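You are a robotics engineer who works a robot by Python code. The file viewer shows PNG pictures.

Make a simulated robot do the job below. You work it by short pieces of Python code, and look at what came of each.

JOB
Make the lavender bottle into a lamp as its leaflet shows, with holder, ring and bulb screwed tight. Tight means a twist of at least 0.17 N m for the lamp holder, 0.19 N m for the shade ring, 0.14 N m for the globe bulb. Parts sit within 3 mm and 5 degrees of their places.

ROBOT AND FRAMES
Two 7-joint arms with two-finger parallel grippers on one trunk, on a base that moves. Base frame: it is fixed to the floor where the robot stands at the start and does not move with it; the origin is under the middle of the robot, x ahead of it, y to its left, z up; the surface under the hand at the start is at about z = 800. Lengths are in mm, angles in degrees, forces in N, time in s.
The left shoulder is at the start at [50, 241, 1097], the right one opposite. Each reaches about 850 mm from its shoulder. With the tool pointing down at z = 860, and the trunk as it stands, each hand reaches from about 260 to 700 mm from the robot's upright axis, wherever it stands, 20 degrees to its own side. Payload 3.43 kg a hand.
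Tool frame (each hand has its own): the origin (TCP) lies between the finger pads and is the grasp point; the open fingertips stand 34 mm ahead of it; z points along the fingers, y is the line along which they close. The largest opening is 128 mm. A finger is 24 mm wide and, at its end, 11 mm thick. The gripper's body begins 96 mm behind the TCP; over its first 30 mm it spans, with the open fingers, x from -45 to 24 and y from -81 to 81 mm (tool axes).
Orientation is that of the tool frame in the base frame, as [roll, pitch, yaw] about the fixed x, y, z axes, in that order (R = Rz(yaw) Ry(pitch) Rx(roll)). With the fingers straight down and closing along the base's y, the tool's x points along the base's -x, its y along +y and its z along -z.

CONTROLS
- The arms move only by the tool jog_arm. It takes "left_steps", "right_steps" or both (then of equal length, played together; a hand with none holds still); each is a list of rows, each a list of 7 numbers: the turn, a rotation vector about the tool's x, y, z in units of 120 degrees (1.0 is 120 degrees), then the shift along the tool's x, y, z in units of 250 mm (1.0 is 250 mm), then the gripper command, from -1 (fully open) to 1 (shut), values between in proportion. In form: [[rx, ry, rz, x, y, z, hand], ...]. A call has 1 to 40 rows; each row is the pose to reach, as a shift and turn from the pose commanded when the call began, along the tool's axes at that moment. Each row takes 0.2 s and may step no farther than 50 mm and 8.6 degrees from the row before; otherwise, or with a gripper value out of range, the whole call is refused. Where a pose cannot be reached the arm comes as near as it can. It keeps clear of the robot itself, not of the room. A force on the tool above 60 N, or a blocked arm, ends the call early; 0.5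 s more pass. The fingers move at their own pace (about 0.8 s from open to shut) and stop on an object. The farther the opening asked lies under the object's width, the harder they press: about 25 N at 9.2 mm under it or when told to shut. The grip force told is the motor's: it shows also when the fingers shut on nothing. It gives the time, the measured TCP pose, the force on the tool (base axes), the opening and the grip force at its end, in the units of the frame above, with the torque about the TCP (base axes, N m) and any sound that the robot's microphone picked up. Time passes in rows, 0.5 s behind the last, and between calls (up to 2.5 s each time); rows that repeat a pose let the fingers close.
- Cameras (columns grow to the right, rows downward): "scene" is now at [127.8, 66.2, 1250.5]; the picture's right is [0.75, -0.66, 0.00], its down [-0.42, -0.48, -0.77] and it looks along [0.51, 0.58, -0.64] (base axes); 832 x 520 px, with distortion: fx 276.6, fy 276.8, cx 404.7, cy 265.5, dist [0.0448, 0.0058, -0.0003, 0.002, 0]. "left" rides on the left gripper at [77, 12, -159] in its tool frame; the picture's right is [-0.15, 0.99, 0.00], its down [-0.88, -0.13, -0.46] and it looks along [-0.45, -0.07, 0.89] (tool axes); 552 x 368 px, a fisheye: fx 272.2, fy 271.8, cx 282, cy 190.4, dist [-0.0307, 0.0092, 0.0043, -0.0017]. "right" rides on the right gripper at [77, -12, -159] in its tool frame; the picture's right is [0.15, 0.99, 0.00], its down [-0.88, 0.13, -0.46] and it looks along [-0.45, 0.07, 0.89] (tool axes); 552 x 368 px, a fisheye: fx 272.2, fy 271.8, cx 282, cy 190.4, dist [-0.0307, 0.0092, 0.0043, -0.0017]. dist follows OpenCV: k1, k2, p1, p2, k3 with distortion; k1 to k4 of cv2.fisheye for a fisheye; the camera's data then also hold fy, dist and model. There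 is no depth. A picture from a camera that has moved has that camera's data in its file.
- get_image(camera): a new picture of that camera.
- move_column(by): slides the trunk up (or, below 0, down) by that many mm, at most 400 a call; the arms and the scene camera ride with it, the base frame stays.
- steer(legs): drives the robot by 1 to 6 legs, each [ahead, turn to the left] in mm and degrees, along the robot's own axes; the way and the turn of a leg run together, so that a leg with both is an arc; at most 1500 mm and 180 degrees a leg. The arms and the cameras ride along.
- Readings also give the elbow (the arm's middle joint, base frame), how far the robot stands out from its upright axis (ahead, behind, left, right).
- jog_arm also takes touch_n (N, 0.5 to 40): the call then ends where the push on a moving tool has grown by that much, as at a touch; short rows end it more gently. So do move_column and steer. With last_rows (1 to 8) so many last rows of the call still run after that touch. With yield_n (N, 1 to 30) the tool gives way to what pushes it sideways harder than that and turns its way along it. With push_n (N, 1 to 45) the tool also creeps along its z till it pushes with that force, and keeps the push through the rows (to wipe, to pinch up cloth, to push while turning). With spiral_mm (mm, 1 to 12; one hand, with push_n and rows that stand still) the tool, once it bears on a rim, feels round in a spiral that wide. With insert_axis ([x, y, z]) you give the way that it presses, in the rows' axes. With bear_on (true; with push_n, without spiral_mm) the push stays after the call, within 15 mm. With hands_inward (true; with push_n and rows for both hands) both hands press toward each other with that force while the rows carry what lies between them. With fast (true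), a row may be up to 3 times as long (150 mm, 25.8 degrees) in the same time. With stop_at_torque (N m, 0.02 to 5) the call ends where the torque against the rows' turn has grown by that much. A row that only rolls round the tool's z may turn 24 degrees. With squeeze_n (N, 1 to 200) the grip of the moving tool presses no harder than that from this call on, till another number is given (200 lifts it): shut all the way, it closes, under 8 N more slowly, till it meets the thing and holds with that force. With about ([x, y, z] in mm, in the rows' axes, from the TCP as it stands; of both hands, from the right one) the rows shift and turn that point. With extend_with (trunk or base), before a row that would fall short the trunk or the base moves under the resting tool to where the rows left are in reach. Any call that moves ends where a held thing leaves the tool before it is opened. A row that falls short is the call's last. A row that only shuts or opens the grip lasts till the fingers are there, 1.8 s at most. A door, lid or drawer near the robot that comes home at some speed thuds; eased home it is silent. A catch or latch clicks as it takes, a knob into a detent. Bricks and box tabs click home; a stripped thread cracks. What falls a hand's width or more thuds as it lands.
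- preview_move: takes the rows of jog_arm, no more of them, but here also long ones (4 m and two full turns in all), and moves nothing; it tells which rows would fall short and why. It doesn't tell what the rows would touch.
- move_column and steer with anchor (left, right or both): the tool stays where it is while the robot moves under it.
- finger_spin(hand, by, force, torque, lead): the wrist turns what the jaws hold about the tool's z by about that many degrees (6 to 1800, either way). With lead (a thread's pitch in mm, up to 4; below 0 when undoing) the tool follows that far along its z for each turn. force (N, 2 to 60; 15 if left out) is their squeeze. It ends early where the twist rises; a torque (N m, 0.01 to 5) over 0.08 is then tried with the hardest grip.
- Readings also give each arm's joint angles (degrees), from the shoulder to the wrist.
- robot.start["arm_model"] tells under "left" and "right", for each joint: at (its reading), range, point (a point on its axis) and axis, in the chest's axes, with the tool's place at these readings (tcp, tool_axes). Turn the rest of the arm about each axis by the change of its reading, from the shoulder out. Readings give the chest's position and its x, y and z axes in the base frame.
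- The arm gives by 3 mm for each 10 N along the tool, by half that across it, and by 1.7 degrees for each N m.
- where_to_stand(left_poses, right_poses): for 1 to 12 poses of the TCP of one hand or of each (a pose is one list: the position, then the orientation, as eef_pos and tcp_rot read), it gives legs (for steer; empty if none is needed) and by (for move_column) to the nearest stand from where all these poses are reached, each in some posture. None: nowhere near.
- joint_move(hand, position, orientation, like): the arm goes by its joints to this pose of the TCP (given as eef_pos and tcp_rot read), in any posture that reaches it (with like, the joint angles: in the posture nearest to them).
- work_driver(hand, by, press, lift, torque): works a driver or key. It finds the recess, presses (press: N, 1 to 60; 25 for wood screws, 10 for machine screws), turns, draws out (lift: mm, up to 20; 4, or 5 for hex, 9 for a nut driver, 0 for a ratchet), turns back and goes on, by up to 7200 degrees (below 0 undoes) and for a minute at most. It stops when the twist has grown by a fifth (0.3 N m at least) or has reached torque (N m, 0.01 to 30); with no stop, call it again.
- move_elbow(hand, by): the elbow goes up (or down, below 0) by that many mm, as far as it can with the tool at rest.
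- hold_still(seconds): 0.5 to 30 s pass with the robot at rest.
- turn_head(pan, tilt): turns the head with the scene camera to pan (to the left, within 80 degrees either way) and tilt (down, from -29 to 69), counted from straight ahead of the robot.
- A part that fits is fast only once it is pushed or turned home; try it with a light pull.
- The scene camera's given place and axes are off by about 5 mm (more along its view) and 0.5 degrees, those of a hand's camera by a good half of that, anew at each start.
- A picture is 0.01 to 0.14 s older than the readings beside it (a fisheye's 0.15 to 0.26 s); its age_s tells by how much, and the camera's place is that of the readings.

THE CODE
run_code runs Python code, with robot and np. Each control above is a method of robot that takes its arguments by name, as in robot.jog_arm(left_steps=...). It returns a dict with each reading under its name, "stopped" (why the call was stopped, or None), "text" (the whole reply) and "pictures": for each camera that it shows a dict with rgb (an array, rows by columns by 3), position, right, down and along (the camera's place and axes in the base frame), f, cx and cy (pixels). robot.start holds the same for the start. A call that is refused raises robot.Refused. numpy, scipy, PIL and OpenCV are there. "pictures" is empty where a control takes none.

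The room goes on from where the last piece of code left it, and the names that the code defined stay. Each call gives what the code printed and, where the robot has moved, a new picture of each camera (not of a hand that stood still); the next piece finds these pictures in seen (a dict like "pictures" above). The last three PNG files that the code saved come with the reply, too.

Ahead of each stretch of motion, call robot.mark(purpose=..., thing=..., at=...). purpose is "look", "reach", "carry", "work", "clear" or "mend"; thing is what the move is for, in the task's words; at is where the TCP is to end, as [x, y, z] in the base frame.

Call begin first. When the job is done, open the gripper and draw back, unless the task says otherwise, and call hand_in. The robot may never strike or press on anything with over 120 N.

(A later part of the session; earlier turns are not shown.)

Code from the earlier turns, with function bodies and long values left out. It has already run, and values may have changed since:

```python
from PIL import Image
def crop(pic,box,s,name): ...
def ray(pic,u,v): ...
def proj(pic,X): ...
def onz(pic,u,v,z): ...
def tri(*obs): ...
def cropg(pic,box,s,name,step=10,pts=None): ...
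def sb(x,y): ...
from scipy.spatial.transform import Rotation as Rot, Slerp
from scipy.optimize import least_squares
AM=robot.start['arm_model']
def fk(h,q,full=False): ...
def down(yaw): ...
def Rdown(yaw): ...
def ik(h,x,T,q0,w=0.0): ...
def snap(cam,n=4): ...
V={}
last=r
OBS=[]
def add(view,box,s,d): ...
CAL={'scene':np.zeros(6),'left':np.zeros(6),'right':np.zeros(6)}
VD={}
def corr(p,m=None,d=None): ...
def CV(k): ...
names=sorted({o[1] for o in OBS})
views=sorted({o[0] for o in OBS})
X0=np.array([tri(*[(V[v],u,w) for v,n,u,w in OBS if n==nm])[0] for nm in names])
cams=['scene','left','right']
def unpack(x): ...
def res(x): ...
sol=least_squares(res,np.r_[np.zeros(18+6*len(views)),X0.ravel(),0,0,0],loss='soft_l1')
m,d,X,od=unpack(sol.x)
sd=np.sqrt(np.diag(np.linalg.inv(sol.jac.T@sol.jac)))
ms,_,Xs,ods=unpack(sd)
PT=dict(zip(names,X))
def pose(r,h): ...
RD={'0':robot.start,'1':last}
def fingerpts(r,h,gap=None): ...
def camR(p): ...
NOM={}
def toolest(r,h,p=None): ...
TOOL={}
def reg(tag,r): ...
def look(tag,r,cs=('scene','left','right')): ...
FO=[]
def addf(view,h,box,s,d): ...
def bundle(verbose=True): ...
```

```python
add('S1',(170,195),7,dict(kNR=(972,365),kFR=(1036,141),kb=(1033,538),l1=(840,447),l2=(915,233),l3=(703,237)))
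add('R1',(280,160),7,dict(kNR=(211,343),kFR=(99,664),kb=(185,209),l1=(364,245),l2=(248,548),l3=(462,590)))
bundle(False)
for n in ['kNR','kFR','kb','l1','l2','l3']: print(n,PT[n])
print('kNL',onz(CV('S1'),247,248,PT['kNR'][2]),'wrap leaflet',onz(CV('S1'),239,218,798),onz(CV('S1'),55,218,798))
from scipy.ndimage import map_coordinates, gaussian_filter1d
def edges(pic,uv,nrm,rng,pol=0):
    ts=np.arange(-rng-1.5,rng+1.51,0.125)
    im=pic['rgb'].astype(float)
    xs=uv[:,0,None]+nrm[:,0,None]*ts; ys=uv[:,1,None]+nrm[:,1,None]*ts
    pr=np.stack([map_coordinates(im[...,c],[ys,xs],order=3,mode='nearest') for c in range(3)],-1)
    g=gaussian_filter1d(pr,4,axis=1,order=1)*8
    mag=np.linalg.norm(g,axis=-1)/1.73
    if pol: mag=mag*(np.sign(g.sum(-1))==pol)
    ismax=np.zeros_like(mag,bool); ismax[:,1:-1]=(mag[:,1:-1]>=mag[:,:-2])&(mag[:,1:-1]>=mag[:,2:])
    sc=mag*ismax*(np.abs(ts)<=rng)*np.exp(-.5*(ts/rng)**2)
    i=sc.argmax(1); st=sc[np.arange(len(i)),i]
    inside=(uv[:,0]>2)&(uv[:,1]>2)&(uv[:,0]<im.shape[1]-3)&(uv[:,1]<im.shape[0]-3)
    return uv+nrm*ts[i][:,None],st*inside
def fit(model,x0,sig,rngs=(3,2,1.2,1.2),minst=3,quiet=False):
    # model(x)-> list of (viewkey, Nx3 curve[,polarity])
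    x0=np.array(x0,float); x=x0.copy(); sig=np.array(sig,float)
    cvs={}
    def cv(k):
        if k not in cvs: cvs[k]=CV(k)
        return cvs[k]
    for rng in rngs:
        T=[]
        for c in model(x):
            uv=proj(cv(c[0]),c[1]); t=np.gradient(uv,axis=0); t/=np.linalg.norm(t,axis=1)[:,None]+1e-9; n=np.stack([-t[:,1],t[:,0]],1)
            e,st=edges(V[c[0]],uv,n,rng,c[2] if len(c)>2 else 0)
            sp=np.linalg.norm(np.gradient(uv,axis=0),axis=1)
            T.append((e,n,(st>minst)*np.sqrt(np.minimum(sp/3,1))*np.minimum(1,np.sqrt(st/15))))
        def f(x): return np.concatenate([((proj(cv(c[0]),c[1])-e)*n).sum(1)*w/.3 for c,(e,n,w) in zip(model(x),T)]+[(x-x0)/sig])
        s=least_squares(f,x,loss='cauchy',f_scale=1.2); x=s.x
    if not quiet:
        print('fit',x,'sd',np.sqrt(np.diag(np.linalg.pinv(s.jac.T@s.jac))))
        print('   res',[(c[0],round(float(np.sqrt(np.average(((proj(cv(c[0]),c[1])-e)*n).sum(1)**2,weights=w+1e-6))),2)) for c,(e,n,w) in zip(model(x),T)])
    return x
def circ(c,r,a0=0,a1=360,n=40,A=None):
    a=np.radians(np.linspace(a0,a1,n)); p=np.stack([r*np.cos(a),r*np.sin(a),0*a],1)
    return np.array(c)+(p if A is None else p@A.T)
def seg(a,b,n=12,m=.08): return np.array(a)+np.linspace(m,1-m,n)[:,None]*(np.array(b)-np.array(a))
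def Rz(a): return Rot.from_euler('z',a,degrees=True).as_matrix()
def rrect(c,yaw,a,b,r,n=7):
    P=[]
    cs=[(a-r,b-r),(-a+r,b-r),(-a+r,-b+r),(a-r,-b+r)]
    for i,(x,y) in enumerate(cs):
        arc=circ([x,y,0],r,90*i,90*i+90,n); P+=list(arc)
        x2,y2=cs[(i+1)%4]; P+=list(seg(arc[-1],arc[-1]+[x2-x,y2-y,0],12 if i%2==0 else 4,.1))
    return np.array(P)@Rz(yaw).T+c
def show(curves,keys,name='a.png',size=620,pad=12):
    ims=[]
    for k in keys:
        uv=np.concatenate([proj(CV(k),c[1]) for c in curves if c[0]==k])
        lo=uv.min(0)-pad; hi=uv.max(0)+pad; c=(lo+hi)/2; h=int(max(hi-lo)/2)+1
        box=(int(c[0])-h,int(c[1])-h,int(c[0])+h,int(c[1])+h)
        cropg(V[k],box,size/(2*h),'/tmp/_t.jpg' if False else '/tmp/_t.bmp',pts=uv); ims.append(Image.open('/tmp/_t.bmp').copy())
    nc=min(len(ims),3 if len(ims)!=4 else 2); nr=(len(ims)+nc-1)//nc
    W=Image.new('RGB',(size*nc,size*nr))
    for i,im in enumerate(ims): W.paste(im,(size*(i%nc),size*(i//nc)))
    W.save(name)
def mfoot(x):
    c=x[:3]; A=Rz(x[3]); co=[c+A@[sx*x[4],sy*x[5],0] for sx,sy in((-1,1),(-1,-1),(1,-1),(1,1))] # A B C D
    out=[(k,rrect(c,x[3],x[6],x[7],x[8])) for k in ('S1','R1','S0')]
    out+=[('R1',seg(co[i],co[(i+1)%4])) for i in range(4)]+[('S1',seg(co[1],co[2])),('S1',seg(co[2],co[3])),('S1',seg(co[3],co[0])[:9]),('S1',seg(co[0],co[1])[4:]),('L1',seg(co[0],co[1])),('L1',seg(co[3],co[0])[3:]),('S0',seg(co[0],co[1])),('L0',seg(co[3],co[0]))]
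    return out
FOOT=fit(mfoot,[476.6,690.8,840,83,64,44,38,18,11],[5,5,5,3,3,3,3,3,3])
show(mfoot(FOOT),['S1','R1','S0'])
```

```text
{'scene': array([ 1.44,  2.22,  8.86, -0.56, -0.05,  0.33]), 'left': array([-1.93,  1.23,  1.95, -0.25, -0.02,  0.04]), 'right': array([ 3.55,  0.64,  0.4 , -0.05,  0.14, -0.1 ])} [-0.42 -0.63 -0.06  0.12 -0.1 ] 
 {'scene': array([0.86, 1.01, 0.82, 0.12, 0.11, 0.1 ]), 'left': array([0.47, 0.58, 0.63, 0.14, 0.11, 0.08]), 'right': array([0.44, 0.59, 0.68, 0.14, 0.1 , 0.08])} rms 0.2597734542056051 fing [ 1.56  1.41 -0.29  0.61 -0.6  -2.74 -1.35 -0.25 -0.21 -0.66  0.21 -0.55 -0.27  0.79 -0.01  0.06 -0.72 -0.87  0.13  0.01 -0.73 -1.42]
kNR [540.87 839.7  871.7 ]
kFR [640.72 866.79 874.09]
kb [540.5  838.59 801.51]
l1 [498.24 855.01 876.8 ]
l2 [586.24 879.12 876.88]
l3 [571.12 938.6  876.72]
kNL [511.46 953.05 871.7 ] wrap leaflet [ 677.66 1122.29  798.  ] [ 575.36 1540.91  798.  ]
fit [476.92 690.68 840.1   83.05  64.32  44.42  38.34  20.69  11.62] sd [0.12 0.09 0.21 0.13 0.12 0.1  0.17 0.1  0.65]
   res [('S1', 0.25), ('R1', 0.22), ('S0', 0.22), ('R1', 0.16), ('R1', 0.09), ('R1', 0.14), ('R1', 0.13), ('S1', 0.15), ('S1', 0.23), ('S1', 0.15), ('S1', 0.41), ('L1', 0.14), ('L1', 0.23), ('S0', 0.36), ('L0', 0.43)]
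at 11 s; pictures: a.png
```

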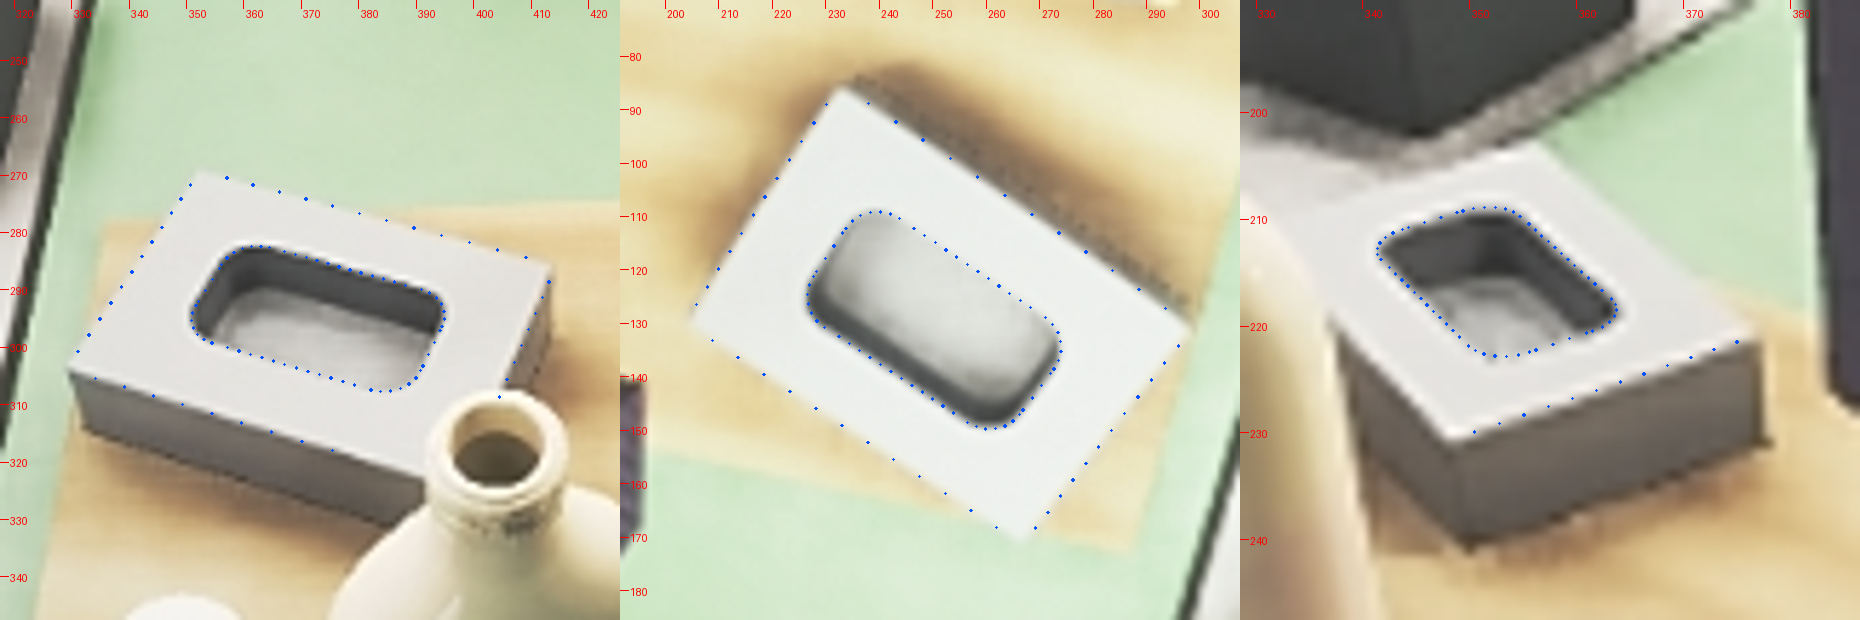

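```python
def sil(k,c,A,a,b,r,z0,z1,n=20):
    # silhouette lines of a rounded prism (local z0..z1)
    e=A.T@(CVP(k)-c); out=[]
    base=np.arctan2(-e[1],-e[0])
    for s in (1,-1):
        best=None
        for x,y in [(a-r,b-r),(-a+r,b-r),(-a+r,-b+r),(a-r,-b+r)]:
            d=np.array([x,y])-e[:2]; D=np.linalg.norm(d); an=np.arctan2(d[1],d[0])+s*np.arcsin(min(r/D,1))
            rel=s*((an-base+np.pi)%(2*np.pi)-np.pi)
            if best is None or rel>best[0]: best=(rel,e[:2]+np.sqrt(max(D*D-r*r,0))*np.array([np.cos(an),np.sin(an)]))
        p=best[1]; out.append((k,seg(c+A@[p[0],p[1],z0],c+A@[p[0],p[1],z1],n,0)))
    return out
_cp={}
def CVP(k):
    key=(k,tuple(CAL[V[k]['cam']]),tuple(VD.get(k,[0])))
    if key not in _cp: _cp[key]=CV(k)['position']
    return _cp[key]
def mbot(x):
    c=x[:3]; A=Rz(x[3]); out=[]
    for k in ('S1','S0','L0','L1'): out+=sil(k,c,A,x[4],x[5],x[6],-168,-70)
    for k in ('S1','R1','L0','L1'): out+=[(k,circ(c,x[7]))]
    return out
BOT=fit(mbot,[348.1,603.1,984.4,122,37.3,19.7,13,9],[3,3,3,10,2,2,4,2])
def mtop(x): return [('S1',circ(BOT[:3],x[0],-70,90))]+sil('S0',BOT[:3],np.eye(3),x[1],x[1],x[1],-12,-3,6)+sil('S0',BOT[:3],np.eye(3),x[2],x[2],x[2],-27,-20,6)
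NK=fit(mtop,[13.5,14,12],[2,2,2])
def mfl(x): return [(k,rrect([FOOT[0],FOOT[1],x[0]],*FOOT[[3,6,7,8]])[36:54]) for k in ('S1','S0')]
fl=fit(mfl,[816],[10])
show(mbot(BOT)+mtop(NK),['S1','S0','L0','L1'])
```

```text
fit [347.55 602.61 985.38 124.46  37.34  18.41  18.41   8.8 ] sd [0.11 0.08 0.19 0.42 0.25 1.46 0.77 0.08]
   res [('S1', 0.32), ('S1', 0.27), ('S0', 0.32), ('S0', 0.24), ('L0', 0.45), ('L0', 0.43), ('L1', 0.21), ('L1', 0.31), ('S1', 0.26), ('R1', 0.4), ('L0', 0.4), ('L1', 0.46)]
fit [12.48 13.7  12.44] sd [0.14 0.34 0.45]
   res [('S1', 0.25), ('S0', 0.08), ('S0', 0.16), ('S0', 0.3), ('S0', 0.27)]
fit [817.98] sd [0.28]
   res [('S1', 0.11), ('S0', 0.28)]
at 11 s; pictures: a.png
```

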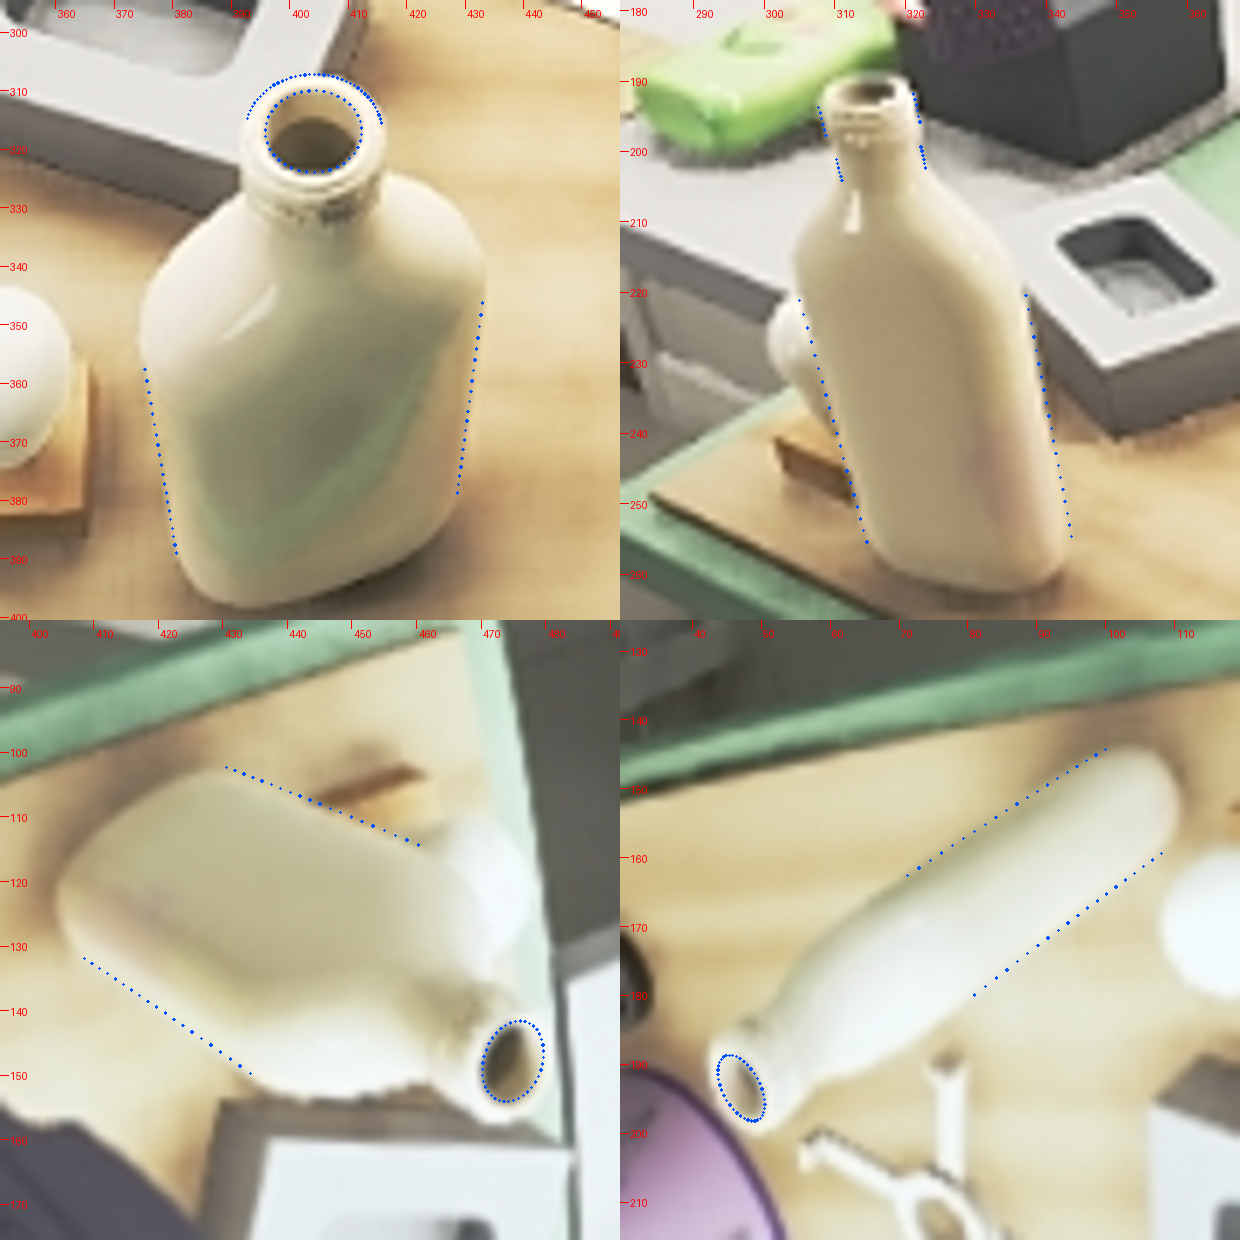

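```python
a=onz(CV('S1'),401,396.5,810); b=onz(CV('S1'),417,390.6,810); print(a,b,np.degrees(np.arctan2(*(a-b)[1::-1])))
I3=np.eye(3)
def az(k,c): d=CVP(k)-c; return np.degrees(np.arctan2(d[1],d[0]))
def near(k,c,r,w=75,A=None,n=24): a=az(k,np.array(c)); return (k,circ(c,r,a-w,a+w,n,A))
def far(k,c,r,w=75,A=None,n=24): a=az(k,np.array(c))+180; return (k,circ(c,r,a-w,a+w,n,A))
def cyl(k,c,r,z0,z1,A=I3,n=10): return sil(k,np.array(c),A,r,r,r,z0,z1,n)
HK=['S1','S0','R0','L0']
def mhold(x):
    c=x[:3]; out=[]
    for k in HK:
        out+=[(k,circ(c,x[3])),(k,circ(c,x[4]))]+cyl(k,c,x[5],-72,-35)+[near(k,[c[0],c[1],x[6]],x[5]),near(k,[c[0],c[1],x[7]],x[4],60)]
    return out
HOL=fit(mhold,[450.4,229.3,887,7,14,20,807,857],[3,3,3,2,2,2,3,5])
show(mhold(HOL),HK,size=500)
def Rside(head,pitch):
    h,p=np.radians([head,pitch]); z=np.array([np.cos(h)*np.cos(p),np.sin(h)*np.cos(p),-np.sin(p)])
    x=np.array([np.cos(h)*np.sin(p),np.sin(h)*np.sin(p),np.cos(p)]); return np.stack([x,np.cross(z,x),z],1)
def grip(gap): return float(np.clip(1-2*gap/128,-1,1))
from scipy.interpolate import PchipInterpolator
def path(p0,wps,n=None,vmax=40,wmax=7.5,ease=True):
    # p0,wps: (x,T,gap). smooth path through the waypoints
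    W=[p0]+list(wps)
    cost=[max(np.linalg.norm(np.array(b[0])-a[0])/vmax,np.degrees(Rot.from_matrix(a[1].T@b[1]).magnitude())/wmax,.3) for a,b in zip(W,W[1:])]
    s=np.r_[0,np.cumsum(cost)]
    X=PchipInterpolator(s,np.array([w[0] for w in W],float)); Sl=Slerp(s,Rot.from_matrix([w[1] for w in W]))
    nn=n or max(1,int(np.ceil(s[-1]+(1 if ease and s[-1]>1 else 0))))
    while True:
        v=np.ones(nn)
        if ease and nn>2: v[0]=v[-1]=.5
        t=np.minimum(np.cumsum(v)/v.sum()*s[-1],s[-1])
        out=[(X(u),Sl(u).as_matrix(),np.interp(u,s,[w[2] for w in W])) for u in t]
        Q=[p0]+out
        if all(np.linalg.norm(b[0]-a[0])<49 and np.degrees(Rot.from_matrix(a[1].T@b[1]).magnitude())<8.4 for a,b in zip(Q,Q[1:])): return out
        if n: raise ValueError('too few rows')
        nn+=1
def rows(p0,ps): return [list(map(float,np.r_[np.degrees(Rot.from_matrix(p0[1].T@T).as_rotvec())/120,p0[1].T@(x-p0[0])/250,grip(g)])) for x,T,g in ps]
CMD={h:(*TOOL[h,'1'],128.) for h in ('left','right')}
PITCH=17
TB=Rside(124-180,PITCH); TF=Rside(FOOT[3]-180,PITCH)
GB=np.array([BOT[0],BOT[1],903.]); GF=np.array([FOOT[0],FOOT[1],915.])
pre=GB-TB[:,2]*100+[0,0,15]
wl=[(pre,TB,70),(GB,TB,70),(GB+[0,0,55],TB,70),(GF+[0,0,40],TF,70),(GF,TF,70)]
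print(robot.preview_move(left_steps=rows(CMD['left'],wl))['text'])
def chest(r): return np.array(r['chest position']),np.array(r['chest axes']).T
def sim(h,r,ps,dz=0,every=3):
    c,A=chest(r); q=np.array(r[h+'_joint angles'])
    for i,(x,T,g) in enumerate(ps):
        q,e=ik(h,A.T@(x-c-[0,0,dz]),A.T@T,q,w=.1)
        if i%every==0 or i==len(ps)-1: print(i,x.round(),q.round(),round(e,1),(c+[0,0,dz]+A@fk(h,q,True)[2][3]).round())
sim('left',last,path(CMD['left'],wl),90)
```

```text
[327.74 604.12 810.  ] [340.93 582.88 810.  ] 121.84597773797911
fit [450.77 228.81 886.6    6.93  13.74  20.34 805.95 856.64] sd [0.08 0.07 0.1  0.09 0.07 0.08 0.23 0.22]
   res [('S1', 0.17), ('S1', 0.25), ('S1', 0.45), ('S1', 0.18), ('S1', 0.32), ('S1', 0.26), ('S0', 0.09), ('S0', 0.22), ('S0', 0.25), ('S0', 0.4), ('S0', 0.3), ('S0', 0.16), ('R0', 0.35), ('R0', 0.36), ('R0', 0.36), ('R0', 0.51), ('R0', 0.33), ('R0', 0.58), ('L0', 0.68), ('L0', 0.62), ('L0', 0.69), ('L0', 0.62), ('L0', 0.6), ('L0', 0.69)]
left hand would fall short: row 1, 2, 3, 4, 5 (row 1: joint 4, 5 at its end (1 is at the shoulder); short by 8.0 mm and 3.0 degrees; another posture of the arm reaches the last pose; with extend_with the robot looks for a place from which the rows are in reach)
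0 [ 192.  958. 1105.] [  5. 115.  14. 123. 124. -91.  38.] 0.1 [-100. 1027. 1325.]
3 [ 197.  928. 1087.] [  1. 113.  11. 120. 134. -87.  49.] 0.0 [ -91. 1035. 1314.]
6 [ 210.  884. 1062.] [ -3. 109.   7. 121. 141. -78.  62.] 0.0 [ -87. 1046. 1291.]
9 [ 230.  830. 1031.] [ -8. 104.   2. 126. 145. -63.  73.] 0.0 [ -85. 1056. 1260.]
12 [255. 768. 996.] [-30. 102.   9. 132. 152. -40.  75.] 0.2 [ -67. 1065. 1237.]
15 [285. 701. 958.] [-63. 102.  29. 141. 161. -13.  75.] 32.1 [ -47. 1072. 1204.]
18 [343. 608. 906.] [-63. 144.  23. 136. 101.  31. 157.] 77.4 [ 151. 1013. 1287.]
21 [360. 611. 958.] [-63. 144.  29. 132.  90.  27. 169.] 42.3 [ 152. 1011. 1288.]
24 [454. 675. 957.] [-63. 144.  29. 125.  79.  27. 169.] 152.4 [ 152. 1011. 1288.]
27 [477. 691. 915.] [-63. 144.  23. 122.  68.  31. 169.] 209.6 [ 151. 1013. 1287.]
at 11 s; pictures: scene, a.png
```

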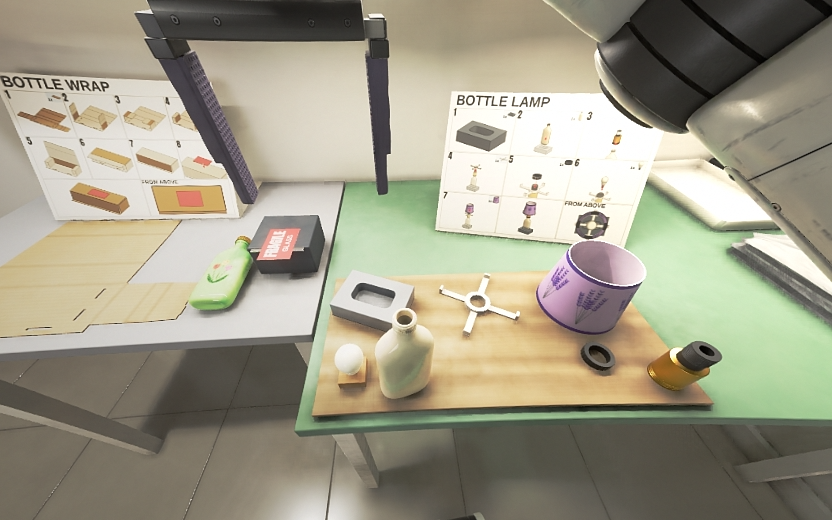

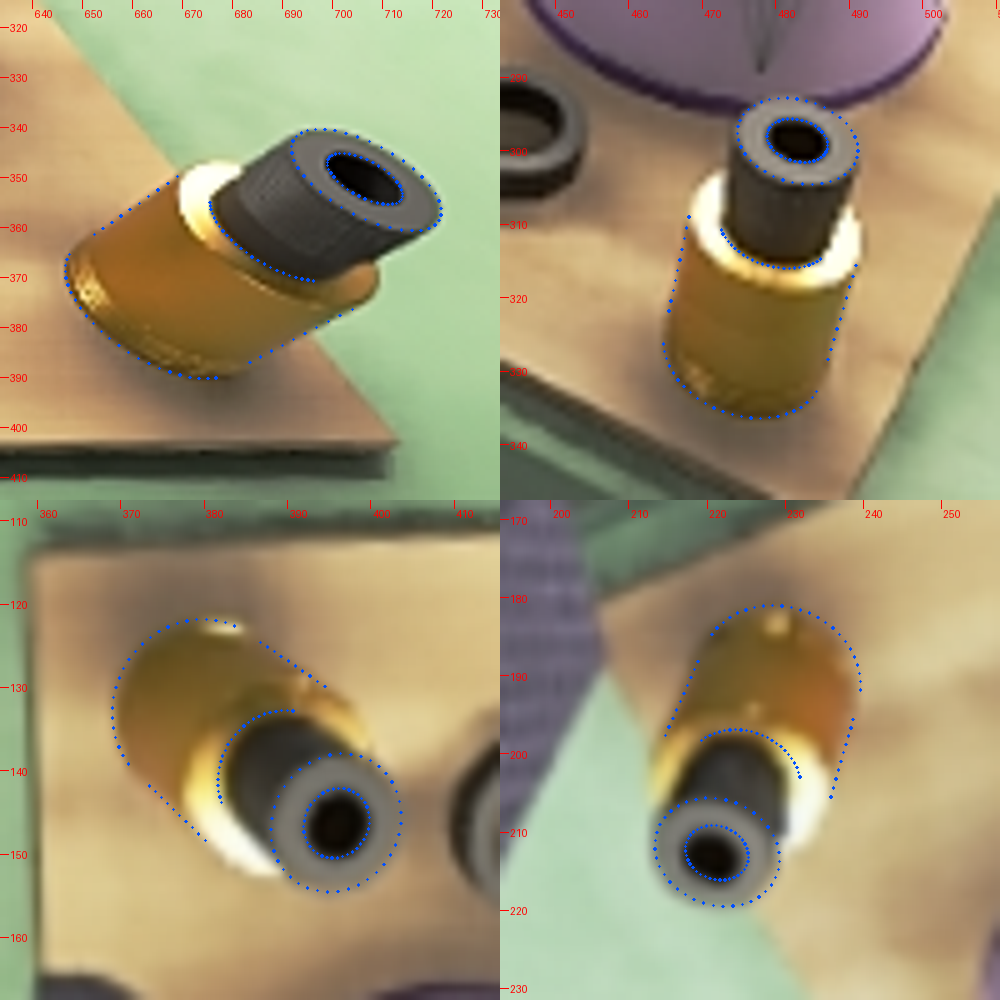

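```python
def sols(h,r,x,T,dz=0,N=40,seed=0):
    c,A=chest(r); rg=np.array(AM[h]['range']); g=np.random.default_rng(seed); out=[]
    for i in range(N):
        q,e=ik(h,A.T@(x-c-[0,0,dz]),A.T@T,g.uniform(rg[:,0],rg[:,1]))
        if e<.5: out.append((q,fk(h,q,True)[2][3]))
    out.sort(key=lambda s:(s[0][5]>0,s[1][2]))
    return out
for nm,x,T in (('pre',pre,TB),('GB',GB,TB),('GF',GF,TF)):
    print(nm)
    for q,e in sols('left',last,x,T,90,N=30): print('  ',q.round(),e.round())
```

```text
pre
   [-17.  10.   4. 136.  79. -83. 123.] [ -21.  296. -297.]
   [  74.   72. -117.  136. -155.   -8.   28.] [157. 530. -40.]
   [ -16.   -3.   10.  136. -106.   96.  -60.] [ -15.  230. -303.]
   [ -14.  -11.   14.  136. -110.  104.  -63.] [  -5.  187. -301.]
   [-18.  19.  -0. 136. -98.  73. -56.] [ -19.  344. -285.]
   [-14.  45. -14. 136. -89.  47. -53.] [  15.  457. -221.]
   [  3.  65. -38. 136. -77.  24. -58.] [  74.  518. -140.]
   [ 24.  72. -62. 136. -64.  15. -68.] [ 105.  530. -101.]
   [ 27.  72. -66. 136. -61.  13. -71.] [109. 531. -95.]
   [ 35.  73. -74. 136. -55.  11. -76.] [116. 532. -86.]
   [  68.   73. -110.  136.    9.    7. -137.] [150. 532. -47.]
   [  75.   72. -118.  136.   27.    8. -155.] [158. 530. -38.]
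   [  78.   71. -121.  136.   35.    8. -162.] [162. 529. -34.]
GB
   [-16.  -4. -10. 126.  60. -79. 116.] [ -13.  215. -303.]
   [  44.   51.  -88.  126.   35.   -7. -168.] [ 199.  468. -151.]
   [  53.   50.  -98.  126.  -10.   -6. -120.] [ 219.  467. -130.]
   [  62.   49. -108.  126.  -47.   -9.  -80.] [ 239.  463. -108.]
   [  67.   48. -114.  126.  -58.  -12.  -66.] [252. 458. -93.]
   [ -16.   -6.   -9.  126. -121.   81.  -65.] [ -14.  208. -302.]
   [ -16.  -10.   -6.  126. -123.   85.  -68.] [ -17.  184. -298.]
   [  -7.   22.  -27.  126. -112.   54.  -51.] [  33.  349. -291.]
   [  21.   46.  -61.  126. -112.   22.  -31.] [ 139.  453. -209.]
   [  24.   47.  -65.  126. -113.   19.  -28.] [ 148.  457. -201.]
   [  28.   49.  -70.  126. -115.   16.  -24.] [ 159.  461. -190.]
   [  48.   51.  -92.  126. -160.    6.   28.] [ 207.  468. -143.]
   [  55.   50. -100.  126.  160.    6.   71.] [ 223.  466. -126.]
GF
   [ 49.  11. -36.  50. 106. -99.  88.] [ 294.  286. -187.]
   [ 53.  14. -47.  50. 116. -94.  86.] [ 300.  302. -173.]
   [  87.   13. -137.   50. -161.  -81.   54.] [354. 296. -32.]
   [  88.  -20.  142.   50.  -83. -110.   36.] [345. 147. -25.]
   [  89.  -20.  143.   50.  -84. -109.   36.] [345. 148. -24.]
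   [ 45.   1. -12.  50. -97. 109. -92.] [ 284.  242. -205.]
   [ 51.  12. -42.  50. -69.  96. -93.] [ 297.  295. -181.]
   [ 56.  17. -58.  50. -54.  90. -97.] [ 307.  314. -158.]
   [ 59.  18. -64.  50. -49.  88. -98.] [ 311.  319. -149.]
   [ 59.  18. -64.  50. -49.  88. -98.] [ 311.  320. -149.]
   [  61.   19.  -71.   50.  -43.   86. -100.] [ 315.  324. -139.]
   [  68.   20.  -87.   50.  -29.   82. -105.] [ 326.  329. -112.]
   [  69.   20.  -89.   50.  -27.   82. -106.] [ 328.  330. -107.]
   [  84.   15. -128.   50.   10.   80. -122.] [350. 308. -44.]
   [  85.   15. -131.   50.   13.   80. -123.] [351. 304. -40.]
   [  88.  -20.  142.   50.   97.  110. -144.] [345. 147. -25.]
at 11 s; pictures: none, as the robot has not moved
```

```python
TB=Rside(123-180,PITCH)
pre=GB-TB[:,2]*100+[0,0,25]
c,A=chest(last); DZ=80
qp,e=ik('left',A.T@(pre-c-[0,0,DZ]),A.T@TB,np.array([-10,50,-20,136,93,-42,127.]),w=.01); print(qp,e)
q0=np.array(last['left_joint angles'])
for t in np.linspace(0,1,9):
    x,T,pts=fk('left',q0+(qp-q0)*t,True); print((c+[0,0,DZ]+A@x).round(),(A@T[:,2]),(c+[0,0,DZ]+A@pts[3]).round())
rr=dict(last); rr['left_joint angles']=qp
sim('left',rr,path((pre,TB,70),[(GB,TB,70),(GB+[0,0,55],TB,70),(GF+[0,0,40],TF,70),(GF,TF,70)]),DZ)
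print('right')
H0=np.array([HOL[0],HOL[1],0])
wr=[(H0+[0,0,1010],Rdown(21),70),(H0+[0,0,850],Rdown(21),70),(H0+[0,0,1000],Rdown(21),70),(np.array([477,691,1060]),Rdown(21),70),(np.array([477,691,1250]),Rdown(21),70)]
sim('right',last,path(CMD['right'],wr),DZ,4)
```

```text
[ -8.59  51.93 -17.31 137.62  93.94 -42.44 129.89] 0.0001898134971212348
[ 191.  961. 1186.] [-0.  0. -1.] [ -99. 1001. 1356.]
[ 210.  967. 1129.] [ 0.06 -0.12 -0.99] [ -99. 1028. 1313.]
[ 227.  958. 1073.] [ 0.12 -0.23 -0.96] [ -99. 1047. 1266.]
[ 243.  934. 1021.] [ 0.19 -0.35 -0.92] [ -99. 1058. 1216.]
[256. 897. 978.] [ 0.25 -0.47 -0.85] [ -99. 1061. 1166.]
[268. 849. 948.] [ 0.32 -0.58 -0.75] [-100. 1054. 1115.]
[279. 794. 933.] [ 0.39 -0.68 -0.63] [-100. 1039. 1067.]
[288. 737. 936.] [ 0.45 -0.75 -0.47] [-101. 1016. 1021.]
[295. 683. 957.] [ 0.52 -0.8  -0.29] [-102.  985.  981.]
0 [309. 662. 935.] [ -6.  46. -24. 134.  87. -43. 131.] 0.1 [-88. 967. 956.]
3 [348. 603. 910.] [  1.  32. -35. 127.  70. -45. 137.] 0.0 [-40. 916. 908.]
6 [374. 620. 958.] [ 16.  29. -31. 120.  88. -60. 132.] 0.1 [ 29. 930. 917.]
9 [461. 680. 956.] [ 41.  18. -32.  76. 106. -88. 106.] 0.1 [159. 918. 964.]
12 [477. 691. 915.] [ 50.  11. -35.  52. 106. -99.  89.] 0.0 [204. 895. 991.]
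right
0 [ 428.  691. 1108.] [ 101.    6.  -74.   81.   99. -109.   78.] 0.1 [ 453.  409. 1244.]
4 [ 437.  509. 1100.] [  98.   39.  -68.  113.  107. -112.   78.] 0.0 [ 462.  234. 1219.]
8 [ 444.  365. 1082.] [  96.   69.  -67.  125.  110. -112.   61.] 0.0 [ 385.   96. 1199.]
12 [ 449.  269. 1053.] [  93.   89.  -68.  127.  105. -109.   40.] 0.0 [ 296.   32. 1185.]
16 [ 451.  229. 1015.] [  89.   98.  -73.  127.  100. -102.   30.] 0.0 [ 251.   15. 1183.]
20 [451. 229. 892.] [ 78.  99. -89. 128.  84. -80.  29.] 0.0 [ 248.   14. 1184.]
24 [451. 229. 899.] [ 78. 100. -88. 129.  85. -81.  29.] 0.0 [ 246.   14. 1184.]
28 [ 451.  233. 1006.] [  88.   98.  -74.  128.   99. -101.   30.] 0.0 [ 252.   16. 1183.]
32 [ 457.  334. 1024.] [  90.   78.  -73.  128.  101. -104.   51.] 0.0 [ 349.   64. 1184.]
36 [ 466.  501. 1032.] [  93.   44.  -76.  114.   99. -103.   71.] 0.0 [ 457.  210. 1195.]
40 [ 475.  648. 1043.] [  96.   17.  -79.   88.   95. -102.   72.] 0.0 [ 471.  354. 1213.]
44 [ 477.  691. 1072.] [  99.    8.  -79.   75.   96. -104.   69.] 0.0 [ 458.  401. 1232.]
48 [ 477.  691. 1194.] [ 115.    2.  -80.   59.  107. -112.   62.] 0.1 [ 424.  419. 1312.]
50 [ 477.  691. 1250.] [ 127.   -2.  -94.   45.  121. -112.   53.] 0.2 [ 383.  433. 1364.]
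at 11 s; pictures: none, as the robot has not moved
```

```python
def brief(r,hs=('left','right')):
    print('t',r['clock'],'stopped:',r['stopped'],'chest z',r['chest position'][2])
    for h in hs: print('  ',h,r[h+'_eef_pos'],r[h+'_tcp_rot'],'F',r[h+'_wrist_force'],'M',r[h+'_moment'],'gap',r[h+'_finger_gap'],r[h+'_gripper_force'],'q',r[h+'_joint angles'])
    known=set(robot.start.keys())
    for k in r:
        if k not in known: print('  ',k,':',r[k])
def go(h,wps,vmax=40,wmax=7.5,extra=0,**kw):
    global last
    ps=path(CMD[h],wps,vmax=vmax,wmax=wmax); ps+=[ps[-1]]*extra
    last=robot.jog_arm(**{h+'_steps':rows(CMD[h],ps)},**kw)
    CMD[h]=ps[-1] if not last['stopped'] and 'push_n' not in kw else (*pose(last,h),ps[-1][2])
    brief(last,(h,)); return last
robot.mark(purpose='reach',thing='lamp holder',at=list(H0+[0,0,1010]))
last=robot.move_column(by=100,anchor='both'); brief(last)
CMD['right']=(*pose(last,'right'),128.)
go('right',[(np.array([440,470,1090.]),Rdown(21),100),(H0+[0,0,1010],Rdown(21),70)],vmax=45)
robot.mark(purpose='reach',thing='lavender bottle',at=list(pre))
last=robot.joint_move(hand='left',position=list(map(float,pre)),orientation=list(map(float,Rot.from_matrix(TB).as_euler('xyz',degrees=True))),like=list(map(float,qp))); brief(last)
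CMD['left']=(pre,TB,128.)
print(pre,Rot.from_matrix(TB).as_euler('xyz',degrees=True))
look('2',last)
```

```text
t 13.3 stopped: None chest z 1194.3
   left [191.4, 960.7, 1106.5] [-180.0, 0.0, -159.1] F [0.0, -0.1, 0.6] M [-0.01, 0.01, 0.0] gap 128.4 0.0 q [5.7, 114.2, 13.1, 125.3, 120.6, -90.7, 37.1]
   right [426.4, 715.7, 1106.9] [-180.0, 0.1, -159.1] F [0.5, -0.4, 0.7] M [-0.02, -0.02, 0.01] gap 127.9 0.0 q [100.3, 2.1, -75.6, 76.8, 97.0, -106.5, 77.1]
t 16.4 stopped: None chest z 1198.5
   right [451.7, 228.3, 1010.4] [-179.9, -0.1, -158.8] F [-0.1, -0.1, 0.2] M [0.0, -0.01, -0.04] gap 69.7 0.1 q [94.0, 99.2, -83.3, 128.2, 96.2, -98.8, 29.2]
   right joints allow a turn about the tool's z of : [140.0, -200.0]
t 19.0 stopped: None chest z 1196.0
   left [294.7, 682.9, 956.8] [-179.9, -73.0, -57.4] F [-0.2, 0.0, 0.6] M [-0.04, -0.02, -0.02] gap 128.4 0.1 q [-9.8, 51.2, -19.0, 135.0, 95.1, -41.7, 124.9]
   right [451.5, 228.3, 1010.7] [-179.8, -0.1, -158.8] F [0.0, 0.2, -1.1] M [0.0, 0.0, -0.01] gap 69.7 0.1 q [97.2, 99.1, -85.8, 128.2, 96.1, -99.7, 29.5]
[295.46 682.82 957.24] [180. -73. -57.]
at 19 s; pictures: scene, right, left
```

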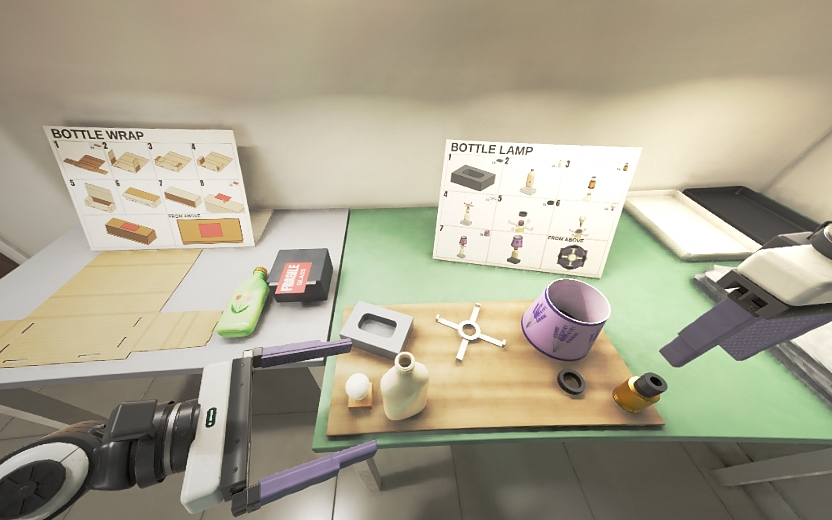

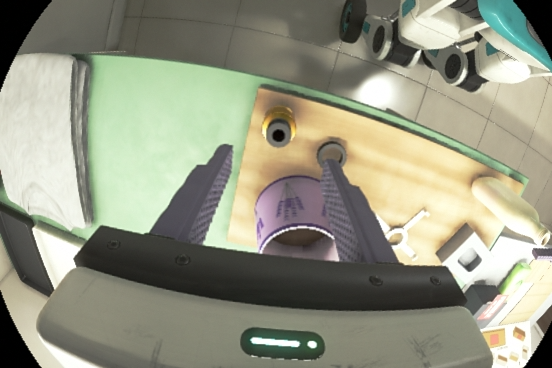

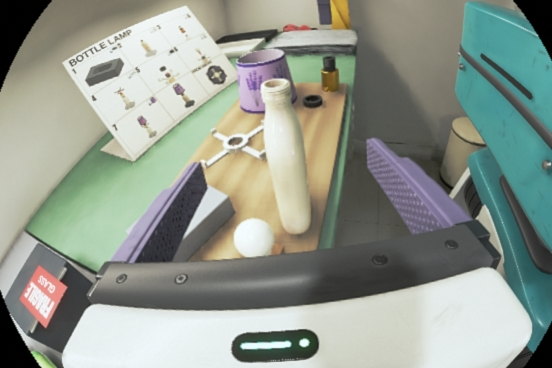

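```python
cs=[]
for k in ('L2','S2','R2'):
    cs+=sil(k,BOT[:3],Rz(BOT[3]),*BOT[4:7],-168,-70)+[(k,circ(BOT[:3],BOT[7])),(k,rrect(FOOT[:3],*FOOT[[3,6,7,8]])),(k,np.array([PT[n] for n in ['A','B','C','D','bulb','spider']]))]
show(cs,['L2','S2'],size=850)
cs=[]
for k in ('L2','S2','R2'):
    cs+=[(k,circ(HOL[:3],HOL[3])),(k,circ(HOL[:3],HOL[4])),(k,np.array([PT[n] for n in ['ring','bNR','st2','st3']]))]+cyl(k,HOL[:3],HOL[5],-72,-35)
show(cs,['L2','S2','R2'],'b.png',size=600)
cropg(V['S2'],(320,325,400,470),7,'c.png',pts=proj(CV('S2'),fingerpts(last,'left')))
```

```text
at 19 s; pictures: a.png, b.png, c.png
```

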